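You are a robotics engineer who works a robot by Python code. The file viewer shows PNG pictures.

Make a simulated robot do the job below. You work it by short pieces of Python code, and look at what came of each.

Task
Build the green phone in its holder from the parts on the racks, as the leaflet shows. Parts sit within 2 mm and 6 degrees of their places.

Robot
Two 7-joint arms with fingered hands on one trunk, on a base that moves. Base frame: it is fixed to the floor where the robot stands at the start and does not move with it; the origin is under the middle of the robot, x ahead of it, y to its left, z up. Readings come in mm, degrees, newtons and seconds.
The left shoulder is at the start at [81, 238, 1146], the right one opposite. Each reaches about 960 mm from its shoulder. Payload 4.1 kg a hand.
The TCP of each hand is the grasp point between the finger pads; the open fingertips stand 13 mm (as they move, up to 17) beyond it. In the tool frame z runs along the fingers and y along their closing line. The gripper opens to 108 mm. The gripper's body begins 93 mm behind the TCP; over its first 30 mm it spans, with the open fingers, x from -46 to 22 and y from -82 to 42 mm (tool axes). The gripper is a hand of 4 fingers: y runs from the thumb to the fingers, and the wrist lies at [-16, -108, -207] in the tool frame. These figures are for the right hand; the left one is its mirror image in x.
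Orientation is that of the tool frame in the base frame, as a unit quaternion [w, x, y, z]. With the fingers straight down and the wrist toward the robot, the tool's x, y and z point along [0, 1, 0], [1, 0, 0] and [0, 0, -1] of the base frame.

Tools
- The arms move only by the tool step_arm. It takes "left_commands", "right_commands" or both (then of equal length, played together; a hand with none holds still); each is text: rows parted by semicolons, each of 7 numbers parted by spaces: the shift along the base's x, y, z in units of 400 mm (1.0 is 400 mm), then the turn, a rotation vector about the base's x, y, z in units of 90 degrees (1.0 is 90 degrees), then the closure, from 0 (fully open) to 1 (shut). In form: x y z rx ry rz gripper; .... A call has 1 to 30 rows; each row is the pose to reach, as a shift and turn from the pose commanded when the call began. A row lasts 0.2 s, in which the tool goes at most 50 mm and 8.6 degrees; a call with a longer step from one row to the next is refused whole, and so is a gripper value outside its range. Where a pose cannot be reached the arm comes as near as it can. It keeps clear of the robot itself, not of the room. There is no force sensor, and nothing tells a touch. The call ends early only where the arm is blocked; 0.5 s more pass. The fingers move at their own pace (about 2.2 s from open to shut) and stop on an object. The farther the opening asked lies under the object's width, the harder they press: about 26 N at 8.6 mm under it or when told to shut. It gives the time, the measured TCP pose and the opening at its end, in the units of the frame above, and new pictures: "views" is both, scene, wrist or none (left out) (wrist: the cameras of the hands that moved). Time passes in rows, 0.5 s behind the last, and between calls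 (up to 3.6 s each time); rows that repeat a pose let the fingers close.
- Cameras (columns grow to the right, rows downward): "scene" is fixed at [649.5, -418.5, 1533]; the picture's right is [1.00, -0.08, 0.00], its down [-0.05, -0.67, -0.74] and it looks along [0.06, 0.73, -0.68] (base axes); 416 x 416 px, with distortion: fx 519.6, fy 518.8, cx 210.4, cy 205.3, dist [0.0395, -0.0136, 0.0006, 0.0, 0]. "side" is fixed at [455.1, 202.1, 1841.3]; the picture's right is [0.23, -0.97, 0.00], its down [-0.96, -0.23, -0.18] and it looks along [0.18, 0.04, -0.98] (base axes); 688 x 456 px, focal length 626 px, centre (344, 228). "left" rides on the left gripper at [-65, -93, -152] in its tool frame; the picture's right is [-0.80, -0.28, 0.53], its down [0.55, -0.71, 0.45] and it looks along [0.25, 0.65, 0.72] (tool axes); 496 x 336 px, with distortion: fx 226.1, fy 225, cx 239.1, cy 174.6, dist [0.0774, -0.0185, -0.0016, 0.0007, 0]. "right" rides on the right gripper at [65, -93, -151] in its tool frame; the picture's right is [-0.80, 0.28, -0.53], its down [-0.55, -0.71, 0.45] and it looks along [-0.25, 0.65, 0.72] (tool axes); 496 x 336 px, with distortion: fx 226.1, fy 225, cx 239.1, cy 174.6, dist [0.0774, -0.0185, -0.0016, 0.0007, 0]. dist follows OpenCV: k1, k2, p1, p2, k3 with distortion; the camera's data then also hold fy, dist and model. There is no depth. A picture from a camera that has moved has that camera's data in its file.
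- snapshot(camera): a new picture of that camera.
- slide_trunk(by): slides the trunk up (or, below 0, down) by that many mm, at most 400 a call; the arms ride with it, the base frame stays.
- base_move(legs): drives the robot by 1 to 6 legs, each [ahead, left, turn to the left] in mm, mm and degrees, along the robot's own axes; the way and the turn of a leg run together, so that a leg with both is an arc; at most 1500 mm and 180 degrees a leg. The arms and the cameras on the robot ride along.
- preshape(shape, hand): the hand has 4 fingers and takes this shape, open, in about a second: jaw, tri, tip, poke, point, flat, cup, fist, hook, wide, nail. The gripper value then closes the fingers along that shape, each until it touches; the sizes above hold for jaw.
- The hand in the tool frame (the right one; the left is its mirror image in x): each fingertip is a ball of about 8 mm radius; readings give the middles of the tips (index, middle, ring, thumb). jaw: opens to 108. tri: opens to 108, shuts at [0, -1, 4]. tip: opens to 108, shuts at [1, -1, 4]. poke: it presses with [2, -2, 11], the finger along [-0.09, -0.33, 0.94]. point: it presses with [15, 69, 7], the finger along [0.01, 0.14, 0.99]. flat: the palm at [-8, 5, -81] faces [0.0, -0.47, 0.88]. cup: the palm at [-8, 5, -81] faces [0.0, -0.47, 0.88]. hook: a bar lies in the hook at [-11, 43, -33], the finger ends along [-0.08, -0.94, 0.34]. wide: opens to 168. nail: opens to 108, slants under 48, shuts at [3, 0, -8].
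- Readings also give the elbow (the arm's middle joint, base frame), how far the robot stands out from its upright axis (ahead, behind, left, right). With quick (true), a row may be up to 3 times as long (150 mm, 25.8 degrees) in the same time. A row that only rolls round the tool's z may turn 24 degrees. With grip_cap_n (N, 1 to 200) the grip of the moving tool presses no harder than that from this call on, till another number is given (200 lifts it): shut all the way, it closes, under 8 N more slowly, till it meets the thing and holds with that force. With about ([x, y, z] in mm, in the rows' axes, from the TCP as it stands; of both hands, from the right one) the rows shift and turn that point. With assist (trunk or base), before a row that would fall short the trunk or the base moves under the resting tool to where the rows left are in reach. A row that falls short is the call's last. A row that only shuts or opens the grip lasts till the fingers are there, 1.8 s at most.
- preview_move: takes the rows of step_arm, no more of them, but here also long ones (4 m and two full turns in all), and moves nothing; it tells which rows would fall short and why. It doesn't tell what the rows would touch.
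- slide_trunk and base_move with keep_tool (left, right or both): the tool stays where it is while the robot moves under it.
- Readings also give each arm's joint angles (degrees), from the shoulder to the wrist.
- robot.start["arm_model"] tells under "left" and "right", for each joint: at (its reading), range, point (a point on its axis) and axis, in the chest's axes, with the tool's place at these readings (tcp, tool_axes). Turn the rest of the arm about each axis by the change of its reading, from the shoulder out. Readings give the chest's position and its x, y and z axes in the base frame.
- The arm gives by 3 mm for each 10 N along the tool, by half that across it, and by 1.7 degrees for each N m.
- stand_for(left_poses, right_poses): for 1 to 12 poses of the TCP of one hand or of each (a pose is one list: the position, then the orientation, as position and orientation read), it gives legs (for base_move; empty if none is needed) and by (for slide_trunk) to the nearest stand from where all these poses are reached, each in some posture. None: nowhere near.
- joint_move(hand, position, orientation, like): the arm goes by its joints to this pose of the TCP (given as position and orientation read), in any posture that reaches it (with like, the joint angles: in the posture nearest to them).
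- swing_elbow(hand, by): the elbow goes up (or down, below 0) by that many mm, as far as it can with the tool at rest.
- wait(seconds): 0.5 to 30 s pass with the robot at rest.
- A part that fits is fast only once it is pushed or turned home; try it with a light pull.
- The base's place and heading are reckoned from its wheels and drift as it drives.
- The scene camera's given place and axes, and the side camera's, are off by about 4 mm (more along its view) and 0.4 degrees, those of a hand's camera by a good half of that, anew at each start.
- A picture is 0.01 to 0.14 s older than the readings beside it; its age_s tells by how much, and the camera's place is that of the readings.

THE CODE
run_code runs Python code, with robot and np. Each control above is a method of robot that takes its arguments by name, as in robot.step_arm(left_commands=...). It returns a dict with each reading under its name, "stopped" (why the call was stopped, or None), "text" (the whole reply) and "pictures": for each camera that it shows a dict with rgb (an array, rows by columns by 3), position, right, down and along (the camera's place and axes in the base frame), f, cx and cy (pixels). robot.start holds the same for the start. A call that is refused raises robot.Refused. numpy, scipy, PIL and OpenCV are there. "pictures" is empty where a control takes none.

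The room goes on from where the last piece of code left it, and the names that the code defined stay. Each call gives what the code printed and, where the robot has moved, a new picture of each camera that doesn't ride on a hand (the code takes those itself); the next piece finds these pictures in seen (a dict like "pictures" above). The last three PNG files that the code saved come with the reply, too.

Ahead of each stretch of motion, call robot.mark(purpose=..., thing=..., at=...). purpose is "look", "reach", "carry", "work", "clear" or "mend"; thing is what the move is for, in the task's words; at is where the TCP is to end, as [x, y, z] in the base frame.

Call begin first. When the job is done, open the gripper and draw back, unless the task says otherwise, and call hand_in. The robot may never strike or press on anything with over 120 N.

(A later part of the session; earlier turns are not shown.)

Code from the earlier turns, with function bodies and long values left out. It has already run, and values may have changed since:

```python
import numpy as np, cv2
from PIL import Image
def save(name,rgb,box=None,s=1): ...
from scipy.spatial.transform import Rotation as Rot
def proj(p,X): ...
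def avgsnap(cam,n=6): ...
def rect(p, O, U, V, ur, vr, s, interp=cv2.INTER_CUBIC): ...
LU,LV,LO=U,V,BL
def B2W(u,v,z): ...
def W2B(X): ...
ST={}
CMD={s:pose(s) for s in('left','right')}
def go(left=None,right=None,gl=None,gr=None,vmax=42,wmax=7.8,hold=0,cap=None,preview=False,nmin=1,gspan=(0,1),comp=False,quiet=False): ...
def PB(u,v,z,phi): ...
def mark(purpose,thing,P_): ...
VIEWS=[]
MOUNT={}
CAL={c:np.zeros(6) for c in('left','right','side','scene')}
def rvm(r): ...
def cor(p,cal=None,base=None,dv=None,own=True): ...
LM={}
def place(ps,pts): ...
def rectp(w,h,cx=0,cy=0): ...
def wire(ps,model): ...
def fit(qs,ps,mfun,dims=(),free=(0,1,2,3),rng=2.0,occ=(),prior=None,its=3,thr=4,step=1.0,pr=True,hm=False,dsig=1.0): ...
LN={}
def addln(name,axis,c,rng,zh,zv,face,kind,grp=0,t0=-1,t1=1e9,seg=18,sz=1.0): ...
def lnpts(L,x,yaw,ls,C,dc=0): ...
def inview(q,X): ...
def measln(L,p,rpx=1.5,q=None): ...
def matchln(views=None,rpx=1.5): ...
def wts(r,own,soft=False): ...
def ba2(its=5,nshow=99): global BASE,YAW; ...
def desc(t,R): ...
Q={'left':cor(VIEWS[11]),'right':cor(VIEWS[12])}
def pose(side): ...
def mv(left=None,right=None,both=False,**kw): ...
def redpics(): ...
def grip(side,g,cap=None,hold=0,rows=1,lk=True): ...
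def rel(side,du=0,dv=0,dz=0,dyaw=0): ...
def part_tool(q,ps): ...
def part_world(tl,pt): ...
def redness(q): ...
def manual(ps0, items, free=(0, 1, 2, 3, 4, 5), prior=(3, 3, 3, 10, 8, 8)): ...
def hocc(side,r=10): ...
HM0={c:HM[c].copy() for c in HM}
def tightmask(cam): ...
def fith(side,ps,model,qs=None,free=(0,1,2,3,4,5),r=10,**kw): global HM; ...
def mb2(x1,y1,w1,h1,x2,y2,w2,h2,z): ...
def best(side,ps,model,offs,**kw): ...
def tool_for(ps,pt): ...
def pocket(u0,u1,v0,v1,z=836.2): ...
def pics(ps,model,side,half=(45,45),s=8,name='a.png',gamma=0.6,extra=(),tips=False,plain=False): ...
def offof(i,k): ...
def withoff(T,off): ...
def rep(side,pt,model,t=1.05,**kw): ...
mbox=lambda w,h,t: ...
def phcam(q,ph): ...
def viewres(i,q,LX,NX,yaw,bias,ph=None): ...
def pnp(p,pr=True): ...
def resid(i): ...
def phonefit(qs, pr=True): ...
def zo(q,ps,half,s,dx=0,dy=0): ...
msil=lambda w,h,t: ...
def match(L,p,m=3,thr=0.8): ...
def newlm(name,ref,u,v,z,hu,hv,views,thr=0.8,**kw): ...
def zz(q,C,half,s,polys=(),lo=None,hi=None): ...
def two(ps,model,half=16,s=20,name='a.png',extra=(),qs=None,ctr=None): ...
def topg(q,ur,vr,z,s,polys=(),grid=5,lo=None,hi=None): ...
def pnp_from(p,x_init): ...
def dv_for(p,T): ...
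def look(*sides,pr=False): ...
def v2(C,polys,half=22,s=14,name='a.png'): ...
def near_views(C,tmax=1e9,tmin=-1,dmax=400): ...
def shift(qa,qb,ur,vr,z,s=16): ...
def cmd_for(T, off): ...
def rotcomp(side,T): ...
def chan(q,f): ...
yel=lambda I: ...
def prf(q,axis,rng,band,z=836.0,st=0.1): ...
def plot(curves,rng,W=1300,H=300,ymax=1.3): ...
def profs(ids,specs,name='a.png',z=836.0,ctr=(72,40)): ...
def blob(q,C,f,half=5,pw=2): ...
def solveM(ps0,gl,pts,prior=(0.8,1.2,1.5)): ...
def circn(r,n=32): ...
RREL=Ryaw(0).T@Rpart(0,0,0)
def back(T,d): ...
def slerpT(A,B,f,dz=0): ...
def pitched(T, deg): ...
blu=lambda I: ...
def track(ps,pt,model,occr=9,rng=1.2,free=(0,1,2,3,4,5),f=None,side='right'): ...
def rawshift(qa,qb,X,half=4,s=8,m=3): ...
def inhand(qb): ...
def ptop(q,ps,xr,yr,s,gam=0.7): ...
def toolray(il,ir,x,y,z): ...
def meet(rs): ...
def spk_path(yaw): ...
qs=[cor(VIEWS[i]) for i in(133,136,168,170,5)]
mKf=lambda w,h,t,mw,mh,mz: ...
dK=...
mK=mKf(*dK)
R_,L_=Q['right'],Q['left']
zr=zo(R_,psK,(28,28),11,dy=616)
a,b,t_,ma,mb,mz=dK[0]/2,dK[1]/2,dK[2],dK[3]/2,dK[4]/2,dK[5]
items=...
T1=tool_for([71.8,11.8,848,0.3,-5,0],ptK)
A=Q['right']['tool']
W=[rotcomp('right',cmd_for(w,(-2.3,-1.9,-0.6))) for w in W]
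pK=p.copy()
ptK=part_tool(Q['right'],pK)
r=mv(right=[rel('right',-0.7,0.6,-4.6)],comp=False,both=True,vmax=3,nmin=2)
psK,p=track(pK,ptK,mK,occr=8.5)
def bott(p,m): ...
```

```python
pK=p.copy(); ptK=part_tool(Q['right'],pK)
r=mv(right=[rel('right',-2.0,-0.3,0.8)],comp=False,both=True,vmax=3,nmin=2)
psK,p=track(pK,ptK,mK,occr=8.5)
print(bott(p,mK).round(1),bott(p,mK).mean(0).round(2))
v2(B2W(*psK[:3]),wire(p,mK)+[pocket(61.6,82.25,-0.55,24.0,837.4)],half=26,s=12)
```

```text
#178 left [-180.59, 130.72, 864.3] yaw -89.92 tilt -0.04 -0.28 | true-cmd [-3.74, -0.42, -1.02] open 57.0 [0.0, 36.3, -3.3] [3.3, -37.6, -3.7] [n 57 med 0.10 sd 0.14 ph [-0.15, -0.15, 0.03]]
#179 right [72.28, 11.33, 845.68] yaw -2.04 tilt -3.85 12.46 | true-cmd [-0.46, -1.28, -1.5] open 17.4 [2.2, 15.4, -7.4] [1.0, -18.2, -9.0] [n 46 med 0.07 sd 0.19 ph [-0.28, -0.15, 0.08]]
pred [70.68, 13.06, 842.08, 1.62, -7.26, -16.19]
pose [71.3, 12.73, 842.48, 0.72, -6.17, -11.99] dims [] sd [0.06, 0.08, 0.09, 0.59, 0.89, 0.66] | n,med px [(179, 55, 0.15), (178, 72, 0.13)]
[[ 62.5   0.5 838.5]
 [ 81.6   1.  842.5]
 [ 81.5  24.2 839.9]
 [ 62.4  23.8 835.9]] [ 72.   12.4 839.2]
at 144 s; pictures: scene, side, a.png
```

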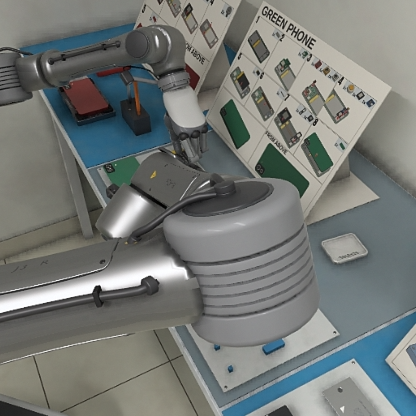

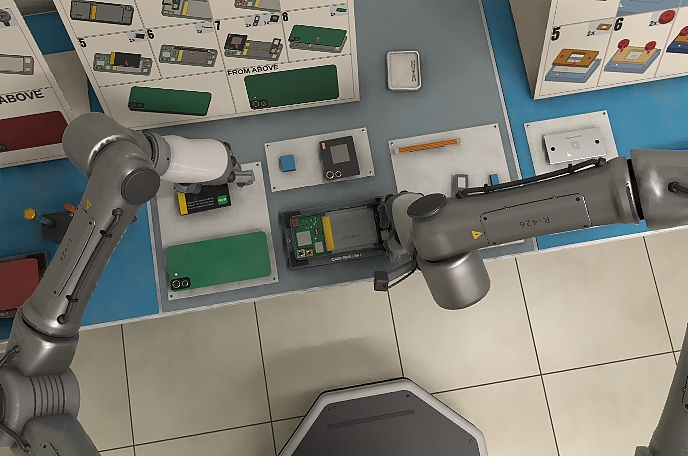

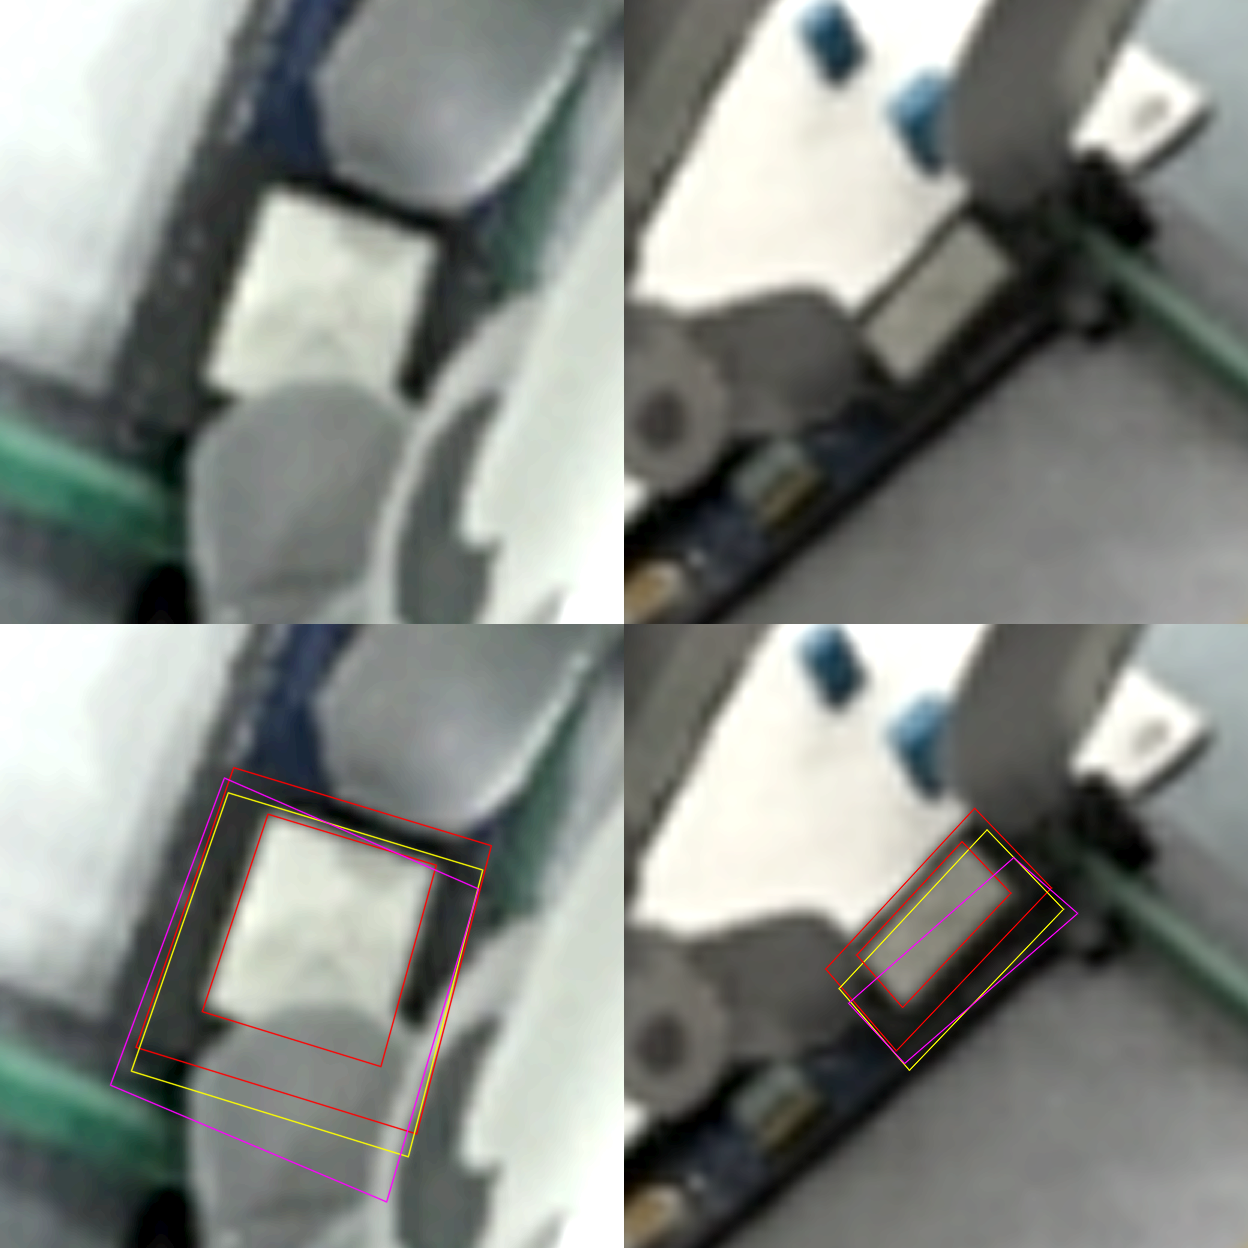

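```python
pK=p.copy(); ptK=part_tool(Q['right'],pK)
r=mv(right=[rel('right',-0.5,-0.7,0.0)],comp=False,both=True,vmax=3,nmin=1)
psK,p=track(pK,ptK,mK,occr=8.5)
print(bott(p,mK).round(1),bott(p,mK).mean(0).round(2))
v2(B2W(*psK[:3]),wire(p,mK)+[pocket(61.6,82.25,-0.55,24.0,837.4)],half=26,s=12)
```

```text
#180 left [-180.73, 130.52, 864.51] yaw -89.91 tilt -0.06 -0.28 | true-cmd [-3.89, -0.61, -0.82] open 57.0 [0.0, 36.3, -3.3] [3.3, -37.6, -3.7] [n 54 med 0.11 sd 0.16 ph [-0.1, -0.15, 0.03]]
#181 right [71.13, 11.5, 846.69] yaw -2.03 tilt -3.84 12.47 | true-cmd [-1.12, -0.42, -0.49] open 17.5 [2.2, 15.4, -7.4] [1.0, -18.2, -9.0] [n 46 med 0.07 sd 0.19 ph [-0.31, -0.15, 0.07]]
pred [70.15, 12.89, 843.49, 0.74, -6.15, -11.97]
pose [70.85, 12.72, 843.26, -0.03, -7.59, -14.57] dims [] sd [0.06, 0.07, 0.09, 0.56, 0.85, 0.64] | n,med px [(181, 51, 0.13), (180, 74, 0.12)]
[[ 62.1   0.5 839.1]
 [ 80.9   0.8 844. ]
 [ 81.3  24.  840.9]
 [ 62.5  23.7 836. ]] [ 71.7  12.3 840. ]
at 144 s; pictures: scene, side, a.png
```

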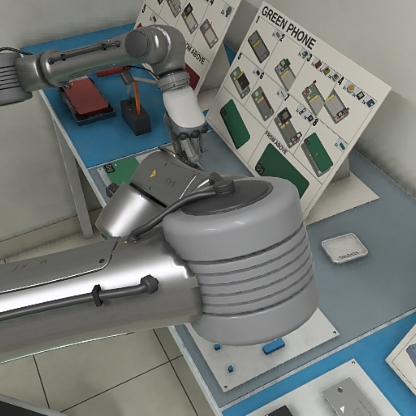

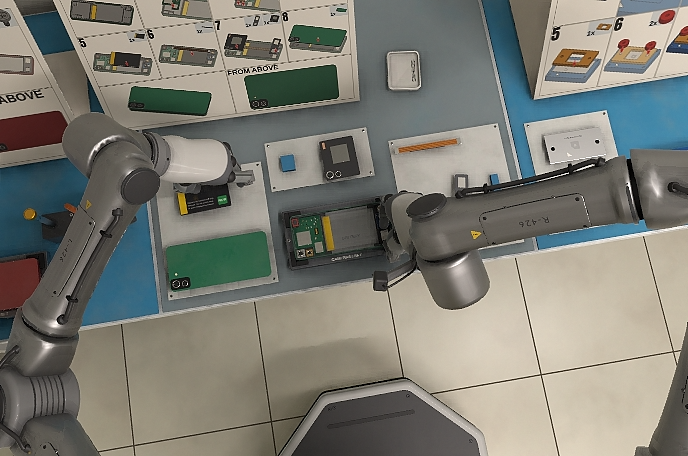

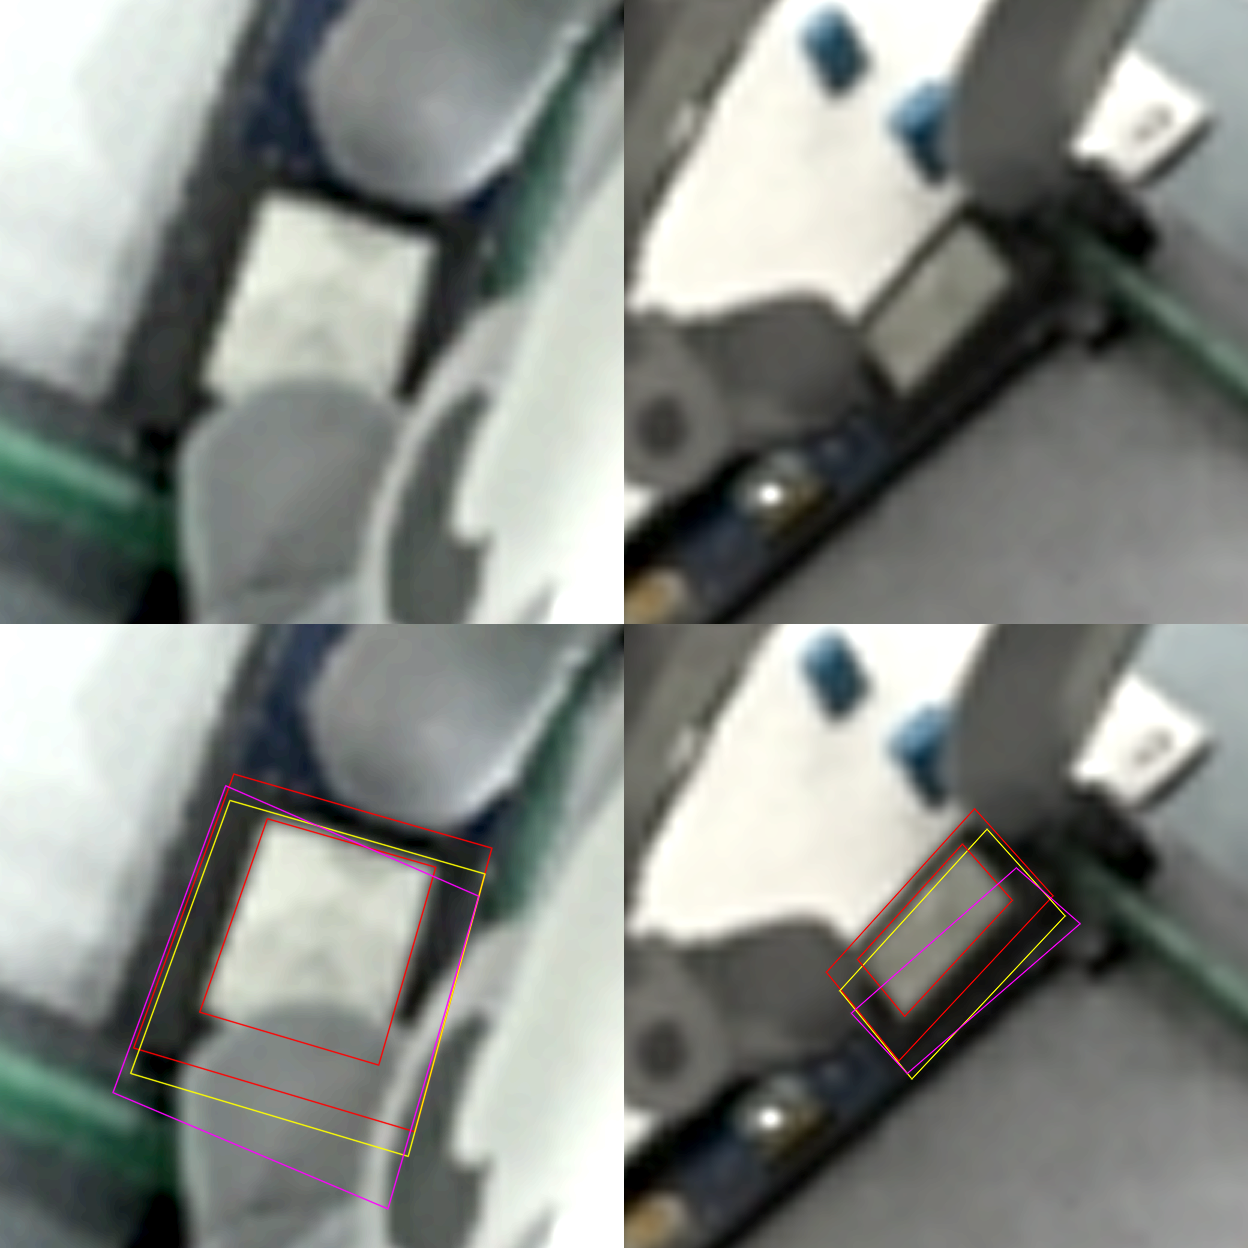

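```python
mark('clear','speaker',CMD['right'][0]+[0,0,10])
r=grip('right',0.75)
pe=np.array([71.9,11.75,839.6,0.3,0,0])
p,_=fit([Q['right'],Q['left']],pe,lambda:mK[1:],free=(0,1,2,3,4,5),rng=2.0,occ=hocc('right',8.5))
print(bott(p,mK).round(1))
v2(B2W(*pe[:3]),wire(p,mK),half=26,s=12)
```

```text
#182 left [-181.06, 130.45, 864.63] yaw -89.87 tilt -0.08 -0.25 | true-cmd [-4.21, -0.68, -0.69] open 57.0 [0.0, 36.3, -3.3] [3.3, -37.6, -3.7] [n 52 med 0.09 sd 0.14 ph [-0.06, -0.15, 0.02]]
#183 right [70.76, 11.98, 846.18] yaw -1.98 tilt -3.85 12.55 | true-cmd [-1.49, 0.06, -1.0] open 26.6 [0.9, 21.1, -6.8] [-0.1, -22.4, -8.7] [n 45 med 0.07 sd 0.18 ph [-0.2, -0.15, 0.12]]
pose [71.75, 11.95, 839.55, 0.09, -0.16, -1.9] dims [] sd [0.06, 0.07, 0.09, 0.64, 0.91, 0.75] | n,med px [(183, 42, 0.11), (182, 52, 0.08)]
[[ 62.1   0.2 835.9]
 [ 81.6   0.2 836.5]
 [ 81.6  23.7 836.5]
 [ 62.1  23.6 835.8]]
at 146 s; pictures: scene, side, a.png
```

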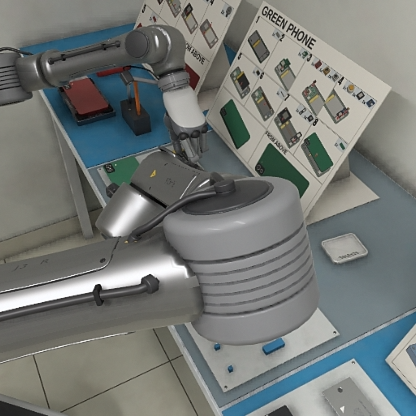

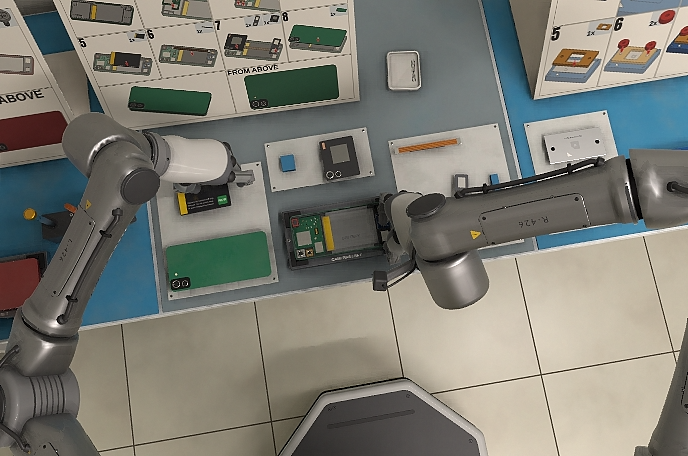

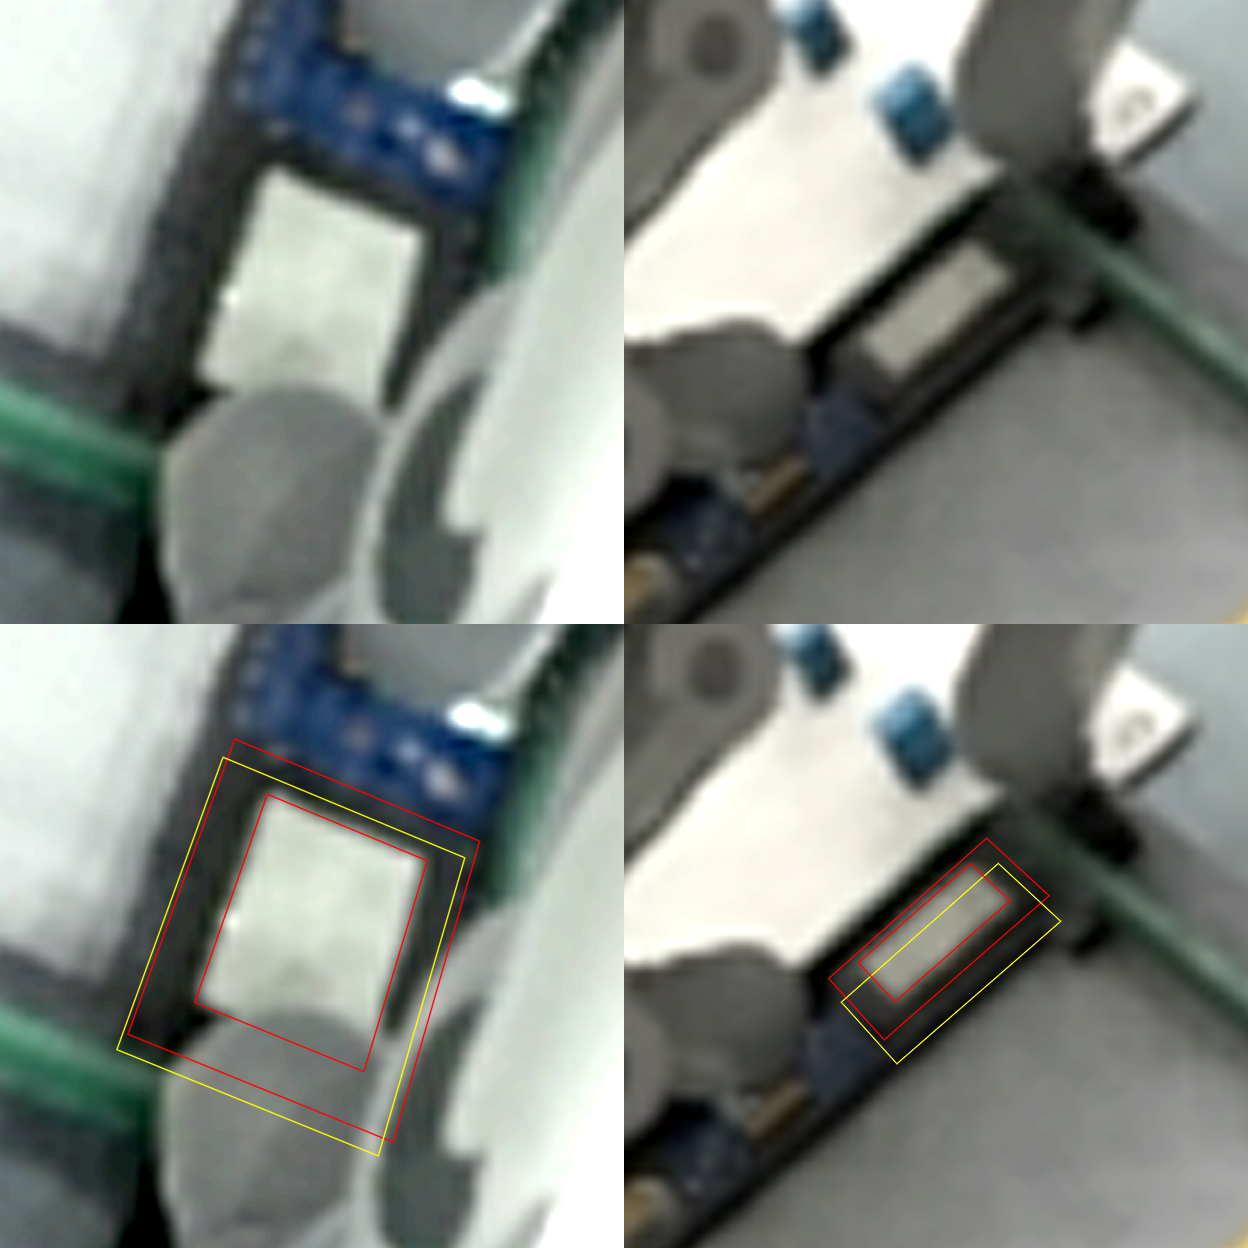

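```python
def virt(side,T):
    m=MOUNT[side]; cal=CAL[side]; q=dict(Q[side]); t,Rt=T
    q['position']=t+Rt@(m[0]+cal[:3]); q['right'],q['down'],q['along']=(Rt@rvm(cal[3:])@m[1]).T; q['tool']=T; return q
def vis(side,T,pts):
    q=virt(side,T); out=[]
    for X in pts:
        X=B2W(*X); d=X-q['position']; uv=proj(q,X)[0]
        ok=d@q['along']>0.4*np.linalg.norm(d) and 4<uv[0]<492 and 4<uv[1]<332 and HM0[side][int(uv[1]),int(uv[0])]==0
        out.append((uv.round().astype(int).tolist() if ok else None))
    return W2B(q['position']).round().tolist(),out
pts=[(-25,3,840),(-25,62,840),(60,3,840),(60,62,840),(72,58,840),(-65,32,840)]
for u,v,z,y in((150,20,875,0),(150,20,875,15),(160,30,880,20),(150,50,880,30),(160,70,880,40),(140,0,875,0),(170,10,875,10)):
    print((u,v,z,y),vis('right',PB(u,v,z,y),pts))
```

```text
(150, 20, 875, 0) ([85.0, -73.0, 1028.0], [None, [58, 90], [111, 198], [153, 150], [162, 160], None])
(150, 20, 875, 15) ([111.0, -86.0, 1028.0], [[47, 99], [113, 81], [129, 175], [176, 145], [182, 155], [46, 54]])
(160, 30, 880, 20) ([131.0, -79.0, 1033.0], [[44, 90], [112, 79], [116, 169], [169, 143], [174, 153], [49, 49]])
(150, 50, 880, 30) ([140.0, -63.0, 1033.0], [[63, 92], [131, 88], [114, 173], [174, 155], [177, 165], [78, 56]])
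(160, 70, 880, 40) ([170.0, -43.0, 1033.0], [[70, 74], [138, 81], [100, 154], [167, 147], [168, 158], [94, 47]])
(140, 0, 875, 0) ([75.0, -93.0, 1028.0], [[29, 123], [88, 87], [138, 186], [172, 143], [181, 153], [6, 69]])
(170, 10, 875, 10) ([122.0, -93.0, 1028.0], [[17, 83], [86, 64], [112, 159], [159, 127], [166, 137], [10, 35]])
at 146 s; pictures: none, as the robot has not moved
```

```python
import inspect
print({k:(np.round(W2B(L['X']),1).tolist(),L.get('t0'),L.get('t1')) for k,L in LM.items()})
print({k:(L.get('t0'),L.get('t1')) for k,L in LN.items()})
```

```text
{'m1': ([-94.8, 197.3, 822.0], -1, 1000000000.0), 'm2': ([67.7, 197.7, 821.9], -1, 1000000000.0), 'm3': ([-95.1, 124.1, 821.9], -1, 1000000000.0), 'm4': ([68.0, 124.4, 822.1], -1, 1000000000.0), 'r1': ([111.1, 170.4, 822.5], -1, 1000000000.0), 'r2': ([289.6, 169.0, 822.3], -1, 1000000000.0), 'r3': ([112.2, -26.9, 822.3], -1, 1000000000.0), 'r4': ([290.4, -27.6, 822.5], -1, 1000000000.0), 'l1': ([-284.8, 168.4, 822.1], -1, 1000000000.0), 'l2': ([-117.2, 169.1, 821.7], -1, 1000000000.0), 'l3': ([-285.4, -27.0, 821.8], -1, 1000000000.0), 'l4': ([-117.1, -26.8, 822.9], -1, 1000000000.0), 'txtL': ([-10.6, -9.4, 833.2], -1, 1000000000.0), 'txtR': ([21.0, -9.7, 833.4], -1, 1000000000.0), 'ribA': ([-56.0, 11.6, 836.5], -1, 24), 'ribB': ([68.2, 27.2, 836.7], -1, 1000000000.0), 'ribC': ([-66.1, 54.6, 836.9], -1, 24), 'sh1': ([-78.2, 157.9, 833.2], -1, 20), 'sh2': ([-59.1, 135.5, 833.1], -1, 20), 'con': ([-56.3, 163.9, 832.6], -1, 20), 'pad': ([22.3, 164.3, 832.0], -1, 1000000000.0), 'ring': ([6.6, 131.0, 833.4], -1, 1000000000.0), 'bar': ([-185.9, 154.4, 835.2], -1, 1000000000.0), 'logo': ([-182.7, 117.6, 835.4], -1, 1000000000.0), 'byF': ([-243.5, 149.3, 835.1], -1, 1000000000.0), 'byN': ([-241.4, 116.4, 835.4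], -1, 1000000000.0), 'lens': ([-266.2, -5.3, 832.8], -1, 1000000000.0), 'lab': ([206.5, 45.2, 831.8], -1, 1000000000.0), 'spk': ([250.1, 25.1, 826.1], -1, 135.4), 'lf0': ([-89.2, 296.5, 892.7], -1, 1000000000.0), 'lf1': ([-54.7, 297.9, 896.7], -1, 1000000000.0), 'lf2': ([-83.1, 270.0, 847.9], -1, 1000000000.0), 'lf3': ([28.3, 285.5, 879.6], -1, 1000000000.0), 'lf4': ([27.5, 265.8, 845.6], -1, 1000000000.0), 'lf5': ([-93.2, 323.6, 939.2], -1, 1000000000.0), 'lf6': ([-44.1, 319.6, 934.8], -1, 1000000000.0), 'lf7': ([-9.6, 320.7, 938.9], -1, 1000000000.0), 'lf8': ([44.3, 314.3, 930.1], -1, 1000000000.0), 'lf9': ([-13.8, 338.1, 968.6], -1, 1000000000.0), 'lf10': ([-117.2, 341.3, 969.2], -1, 1000000000.0), 'lf11': ([-201.5, 326.8, 939.9], -1, 1000000000.0), 'lf12': ([-157.2, 323.0, 935.5], -1, 1000000000.0), 'lf13': ([-276.7, 284.8, 863.7], -1, 1000000000.0), 'lf14': ([-173.3, 277.2, 855.0], -1, 1000000000.0), 'lf15': ([50.0, 336.4, 968.2], -1, 1000000000.0), 'lf16': ([-81.8, 364.8, 1011.7], -1, 1000000000.0), 'lf17': ([11.7, 362.1, 1011.0], -1, 1000000000.0), 'lf18': ([2.7, 382.0, 1045.2], -1, 1000000000.0), 'lf19': ([-86.2, 384.6, 1045.7], -1, 1000000000.0), 'cabL': ([124.1, 154.7, 832.0], -1, 1000000000.0), 'cabR': ([220.2, 154.7, 831.8], -1, 1000000000.0), 'lcF': ([213.3, 84.4, 831.6], -1, 1000000000.0), 'tray': ([117.1, 282.3, 827.3], -1, 1000000000.0), 'pedL': ([270.5, 80.8, 830.3], -1, 1000000000.0), 'pedS': ([230.1, -5.4, 824.8], -1, 1000000000.0)}
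{'mL': (-1, 1000000000.0), 'mR': (-1, 1000000000.0), 'mN': (-1, 1000000000.0), 'mF': (-1, 1000000000.0), 'rL': (-1, 1000000000.0), 'rN': (-1, 1000000000.0), 'rF': (-1, 1000000000.0), 'lL': (-1, 1000000000.0), 'lR': (-1, 1000000000.0), 'lN': (-1, 1000000000.0), 'lF': (-1, 1000000000.0), 'tapeR': (-1, 1000000000.0), 'redR': (-1, 24), 'camM': (-1, 78), 'goldR': (-1, 24), 'redN': (-1, 24), 'silF': (-1, 24), 'spkF': (-1, 1000000000.0), 'motN': (-1, 1000000000.0), 'batR': (-1, 1000000000.0), 'brdR': (-1, 24), 'linF': (-1, 24), 'kLn': (-1, 1000000000.0), 'kLf': (-1, 1000000000.0), 'kRn': (-1, 1000000000.0), 'kRf': (-1, 1000000000.0), 'kNl': (-1, 1000000000.0), 'kI1': (-1, 1000000000.0), 'kI2': (-1, 1000000000.0), 'kI3': (-1, 1000000000.0), 'kI4': (-1, 1000000000.0), 'tabN': (-1, 1000000000.0)}
at 146 s; pictures: none, as the robot has not moved
```

```python
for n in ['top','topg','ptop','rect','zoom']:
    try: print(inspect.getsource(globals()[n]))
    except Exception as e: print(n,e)
look('left','right')
ps_=avgsnap('side'); pc_=avgsnap('scene')
save('a.png',ps_['rgb'],s=2)
Image.fromarray(np.vstack([Q['left']['rgb'],Q['right']['rgb']])).resize((992,1344),Image.BICUBIC).save('b.png')
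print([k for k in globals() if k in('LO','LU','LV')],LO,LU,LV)
im=rect(cor(VIEWS[62]),LO,LU,LV,(-10,430),(-10,300),3); Image.fromarray(im).save('c.png')
```

```text
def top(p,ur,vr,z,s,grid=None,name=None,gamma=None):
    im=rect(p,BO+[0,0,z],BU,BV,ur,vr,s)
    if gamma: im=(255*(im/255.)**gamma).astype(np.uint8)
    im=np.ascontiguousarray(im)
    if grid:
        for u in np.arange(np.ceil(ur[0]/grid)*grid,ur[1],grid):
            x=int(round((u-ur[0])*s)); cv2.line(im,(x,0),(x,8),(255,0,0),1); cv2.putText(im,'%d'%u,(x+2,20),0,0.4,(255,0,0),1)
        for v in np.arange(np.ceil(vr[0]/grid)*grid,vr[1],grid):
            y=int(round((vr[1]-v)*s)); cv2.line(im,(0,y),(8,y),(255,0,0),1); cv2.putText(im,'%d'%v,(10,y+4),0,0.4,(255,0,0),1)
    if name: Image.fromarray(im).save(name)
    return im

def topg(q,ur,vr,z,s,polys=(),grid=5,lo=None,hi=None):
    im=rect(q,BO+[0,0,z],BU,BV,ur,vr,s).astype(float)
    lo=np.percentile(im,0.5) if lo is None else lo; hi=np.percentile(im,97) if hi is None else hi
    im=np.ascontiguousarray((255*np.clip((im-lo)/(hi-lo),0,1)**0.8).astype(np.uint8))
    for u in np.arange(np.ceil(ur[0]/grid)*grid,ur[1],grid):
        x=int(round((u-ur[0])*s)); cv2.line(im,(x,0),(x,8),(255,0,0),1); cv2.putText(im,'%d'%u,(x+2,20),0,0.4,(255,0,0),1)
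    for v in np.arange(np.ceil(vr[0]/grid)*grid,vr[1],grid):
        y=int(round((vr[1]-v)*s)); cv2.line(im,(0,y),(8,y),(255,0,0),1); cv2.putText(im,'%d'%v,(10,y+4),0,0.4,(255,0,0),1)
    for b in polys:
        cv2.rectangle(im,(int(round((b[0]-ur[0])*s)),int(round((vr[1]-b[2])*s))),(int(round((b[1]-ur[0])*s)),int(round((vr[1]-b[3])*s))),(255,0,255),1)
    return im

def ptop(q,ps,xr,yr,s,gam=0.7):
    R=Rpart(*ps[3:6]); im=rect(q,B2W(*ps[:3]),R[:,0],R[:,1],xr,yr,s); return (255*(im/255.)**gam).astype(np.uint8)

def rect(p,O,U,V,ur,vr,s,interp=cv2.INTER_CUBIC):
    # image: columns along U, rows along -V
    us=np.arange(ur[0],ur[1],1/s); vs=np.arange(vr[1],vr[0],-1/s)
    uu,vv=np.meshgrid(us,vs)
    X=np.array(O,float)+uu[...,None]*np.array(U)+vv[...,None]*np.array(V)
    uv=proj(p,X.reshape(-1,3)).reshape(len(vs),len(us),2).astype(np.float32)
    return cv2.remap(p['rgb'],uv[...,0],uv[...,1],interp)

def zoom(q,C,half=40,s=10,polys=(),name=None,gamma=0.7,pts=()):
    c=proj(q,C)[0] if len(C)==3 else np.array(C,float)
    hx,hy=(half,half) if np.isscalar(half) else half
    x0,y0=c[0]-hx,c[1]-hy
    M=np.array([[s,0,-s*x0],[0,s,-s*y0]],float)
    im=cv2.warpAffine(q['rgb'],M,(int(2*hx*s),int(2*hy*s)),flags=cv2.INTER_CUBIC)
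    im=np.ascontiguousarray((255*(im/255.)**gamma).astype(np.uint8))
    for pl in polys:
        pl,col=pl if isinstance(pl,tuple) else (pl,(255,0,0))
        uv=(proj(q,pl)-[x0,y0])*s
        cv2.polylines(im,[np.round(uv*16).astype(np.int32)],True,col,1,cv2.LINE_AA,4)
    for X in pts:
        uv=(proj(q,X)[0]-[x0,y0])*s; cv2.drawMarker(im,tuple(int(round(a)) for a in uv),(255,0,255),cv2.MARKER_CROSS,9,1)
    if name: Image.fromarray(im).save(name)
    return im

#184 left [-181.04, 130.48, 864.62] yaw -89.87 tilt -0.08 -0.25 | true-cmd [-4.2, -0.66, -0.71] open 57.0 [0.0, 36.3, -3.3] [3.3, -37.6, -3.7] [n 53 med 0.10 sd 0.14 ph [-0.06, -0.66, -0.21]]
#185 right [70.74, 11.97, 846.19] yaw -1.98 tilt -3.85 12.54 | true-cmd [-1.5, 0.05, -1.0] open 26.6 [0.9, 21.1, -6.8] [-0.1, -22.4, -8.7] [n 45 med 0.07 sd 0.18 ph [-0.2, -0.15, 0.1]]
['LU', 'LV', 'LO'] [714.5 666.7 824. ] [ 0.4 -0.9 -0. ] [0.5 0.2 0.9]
at 146 s; pictures: a.png, b.png, c.png
```

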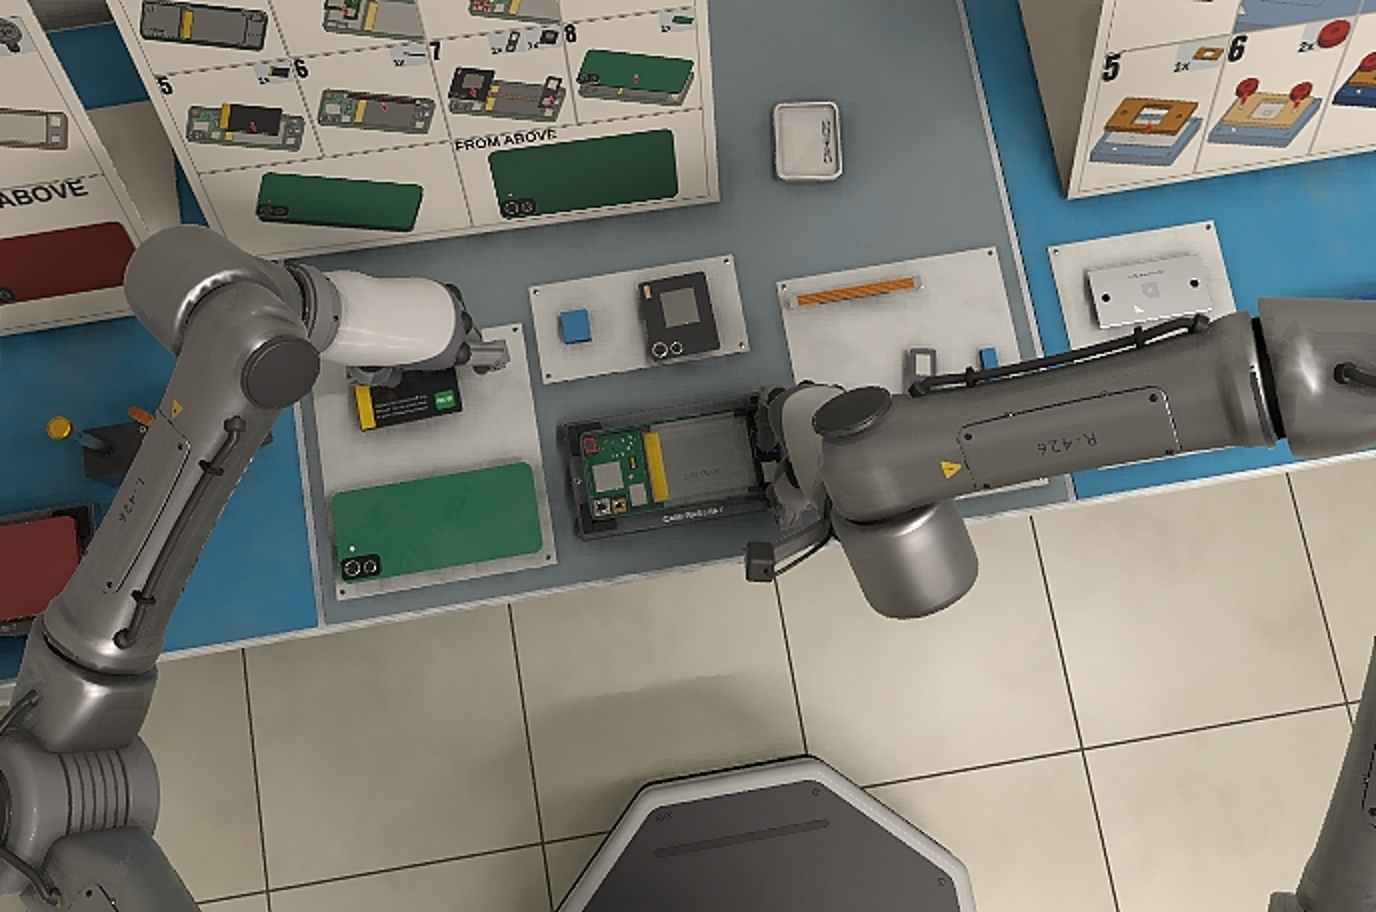

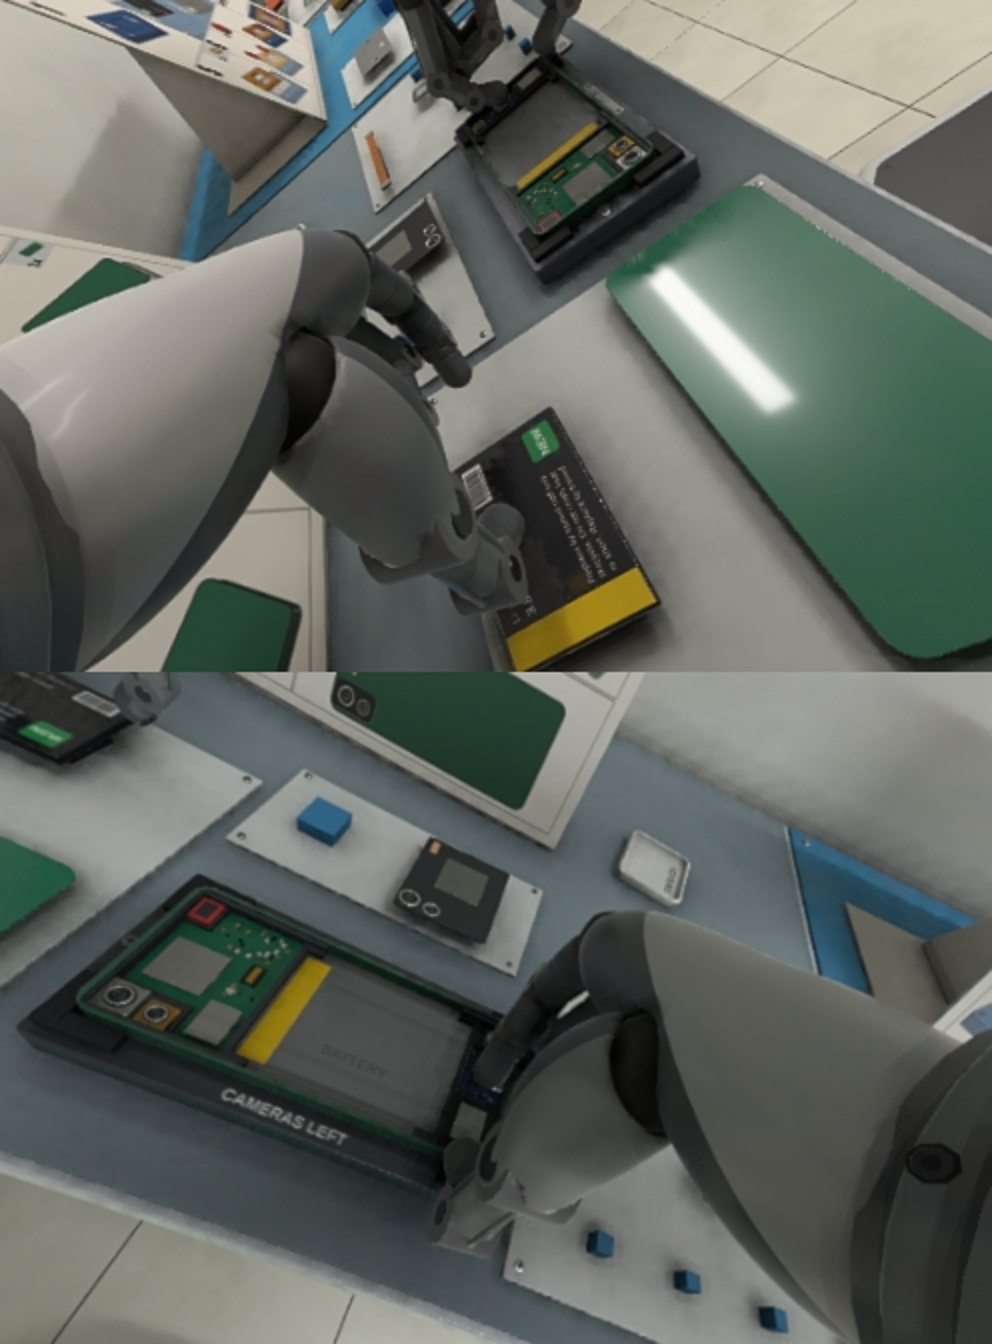

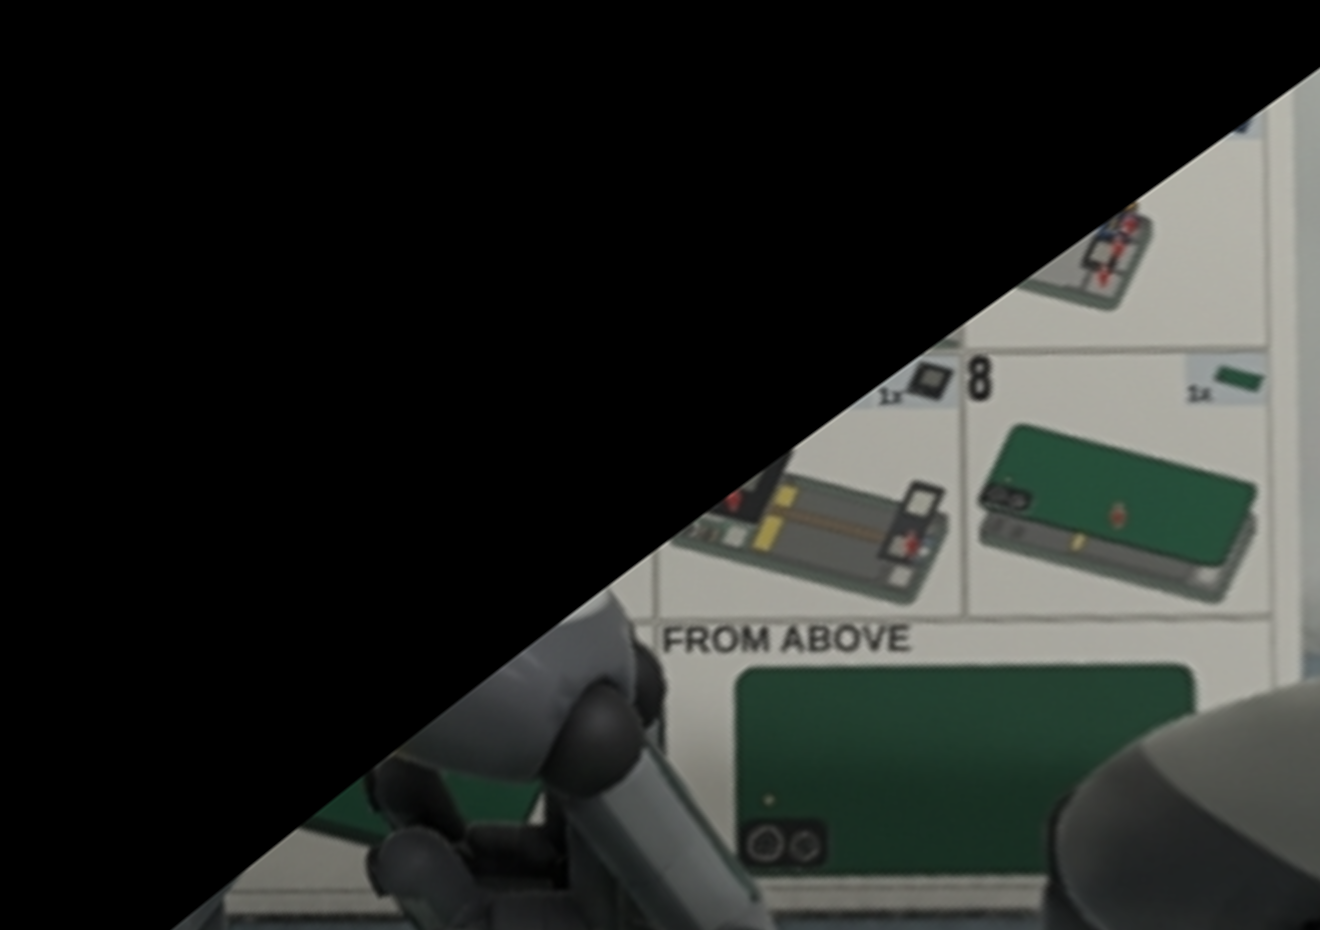

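```python
nv=near_views(B2W(-213,135,836),dmax=420); print(nv)
ids=[]; 
for d,i,c in nv:
    if all(np.linalg.norm(np.array(c)-np.array(c2))>25 for _,c2 in ids): ids.append((i,c))
print(ids)
ims=[topg(cor(VIEWS[i]),(-265,-160),(95,175),835.6,4,grid=10) for i,_ in ids[:9]]
while len(ims)%3: ims.append(ims[0]*0)
Image.fromarray(np.vstack([np.hstack(ims[k:k+3]) for k in range(0,len(ims),3)])).save('a.png')
```

```text
[(250, 70, [-131.0, -37.0, 998.0]), (252, 66, [-129.0, -38.0, 999.0]), (252, 68, [-130.0, -39.0, 998.0]), (255, 64, [-131.0, -38.0, 1004.0]), (258, 62, [-139.0, -37.0, 1014.0]), (258, 72, [-131.0, -38.0, 1009.0]), (282, 95, [-134.0, -82.0, 998.0]), (283, 87, [-134.0, -83.0, 998.0]), (284, 89, [-134.0, -84.0, 998.0]), (284, 91, [-134.0, -84.0, 999.0]), (284, 93, [-134.0, -84.0, 999.0]), (285, 85, [-132.0, -84.0, 1000.0]), (285, 96, [-134.0, -85.0, 1000.0]), (285, 99, [-135.0, -85.0, 1000.0]), (288, 83, [-129.0, -85.0, 1003.0]), (289, 117, [-123.0, -87.0, 998.0]), (291, 113, [-121.0, -89.0, 999.0]), (291, 115, [-122.0, -88.0, 999.0]), (291, 119, [-122.0, -88.0, 999.0]), (291, 121, [-123.0, -89.0, 999.0]), (291, 123, [-123.0, -89.0, 999.0]), (291, 125, [-122.0, -89.0, 999.0]), (291, 127, [-122.0, -89.0, 999.0]), (292, 109, [-122.0, -87.0, 1003.0]), (292, 111, [-122.0, -88.0, 1000.0]), (294, 81, [-130.0, -88.0, 1009.0]), (298, 103, [-127.0, -101.0, 996.0]), (300, 101, [-121.0, -100.0, 997.0]), (303, 131, [-115.0, -102.0, 997.0]), (304, 129, [-114.0, -103.0, 998.0])]
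[(70, [-131.0, -37.0, 998.0]), (95, [-134.0, -82.0, 998.0]), (131, [-115.0, -102.0, 997.0])]
at 146 s; pictures: a.png
```

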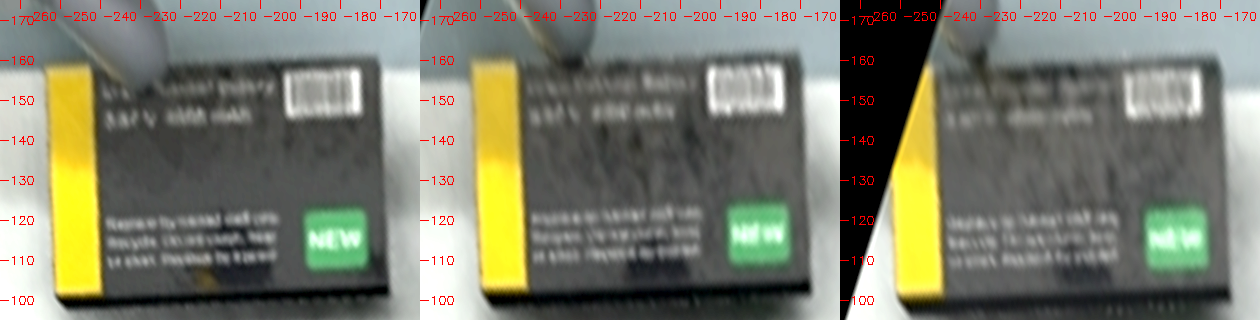

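```python
C=B2W(-212,130.5,835.8)
lv=[]
for i,p in enumerate(VIEWS):
    if p['cam']=='left':
        q=cor(p); c=W2B(q['position']).round()
        uv=proj(q,B2W(-172,102,836))[0]; d=C-q['position']
        if d@q['along']>0.45*np.linalg.norm(d) and 0<uv[0]<496 and 0<uv[1]<336 and all(np.linalg.norm(c-c2)>15 for _,c2 in lv): lv.append((i,c))
print([(i,c.tolist()) for i,c in lv])
ims=[topg(cor(VIEWS[i]),(-265,-160),(90,170),835.6,4,grid=10) for i,_ in lv[:9]]
while len(ims)%3: ims.append(ims[0]*0)
Image.fromarray(np.vstack([np.hstack(ims[k:k+3]) for k in range(0,len(ims),3)])).save('a.png')
```

```text
[(0, [-232.0, -42.0, 1140.0]), (4, [-170.0, -108.0, 1272.0]), (6, [-342.0, -96.0, 1272.0]), (9, [-172.0, 106.0, 1017.0]), (11, [-171.0, 104.0, 995.0]), (61, [-276.0, 64.0, 1013.0])]
at 146 s; pictures: a.png
```

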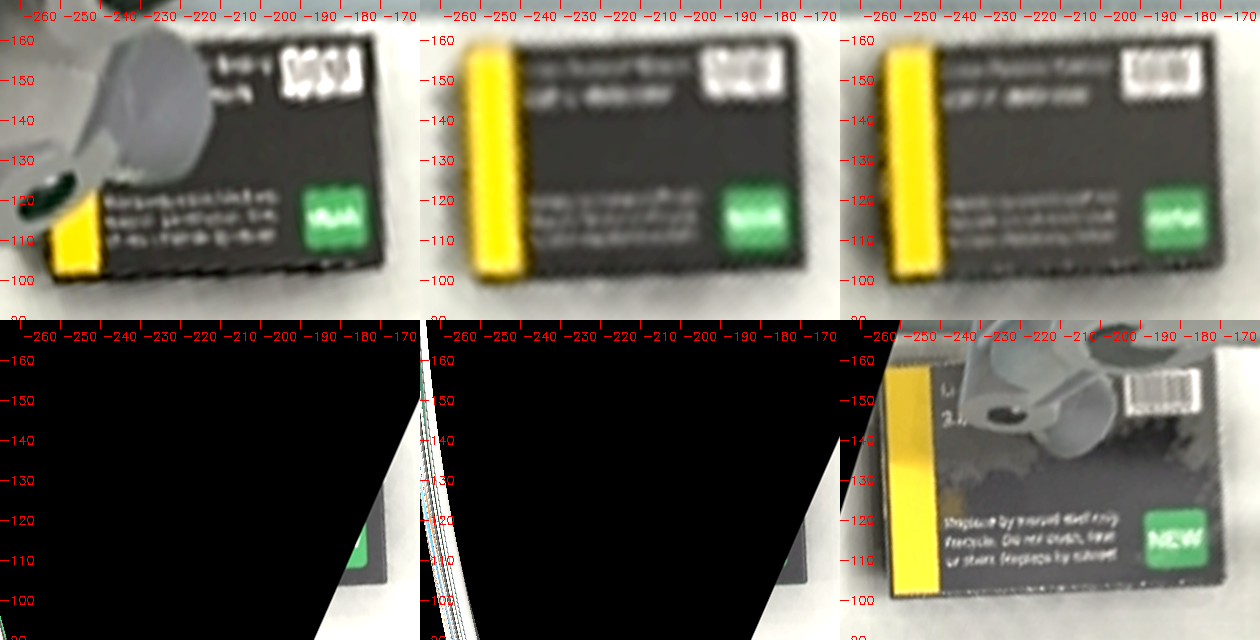

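```python
qs=[cor(VIEWS[i]) for i in(184,61,9,11,70,62,95,6,4)]
pb,db=fit(qs,[-212,130.8,835.5,1.9],mbox,dims=(83,58,4.5),free=(0,1,2,3,4,5),rng=1.5,hm=True,dsig=2.0)
pb,db=fit(qs,pb,mbox,dims=db,free=(0,1,2,3,4,5),rng=1.0,hm=True,dsig=2.0)
mb=mbox(*db)
Image.fromarray(np.vstack([np.hstack([zz(qs[0],B2W(*pb[:3]),(70,70),5,w),zz(qs[4],B2W(*pb[:3]),(50,50),7,w)]) for w in((),wire(pb,mb))])).save('a.png')
```

```text
pose [-211.66, 131.4, 834.57, 2.46, 0.08, -0.31] dims [84.49, 58.24, 2.35] sd [0.01, 0.04, 0.04, 0.03, 0.11, 0.05, 0.03, 0.08, 0.09] | n,med px [(184, 152, 0.13), (61, 161, 0.16), (9, 33, 0.08), (11, 21, 0.07), (70, 249, 0.11), (62, 244, 0.13), (95, 136, 0.52), (6, 213, 0.13), (4, 219, 0.02)]
pose [-211.69, 131.4, 834.54, 2.42, 0.13, -0.37] dims [84.56, 58.22, 2.31] sd [0.01, 0.04, 0.04, 0.03, 0.11, 0.05, 0.03, 0.08, 0.09] | n,med px [(184, 155, 0.12), (61, 155, 0.13), (9, 34, 0.0), (11, 21, 0.12), (70, 248, 0.12), (62, 245, 0.13), (95, 135, 0.5), (6, 214, 0.12), (4, 219, 0.12)]
at 146 s; pictures: a.png
```

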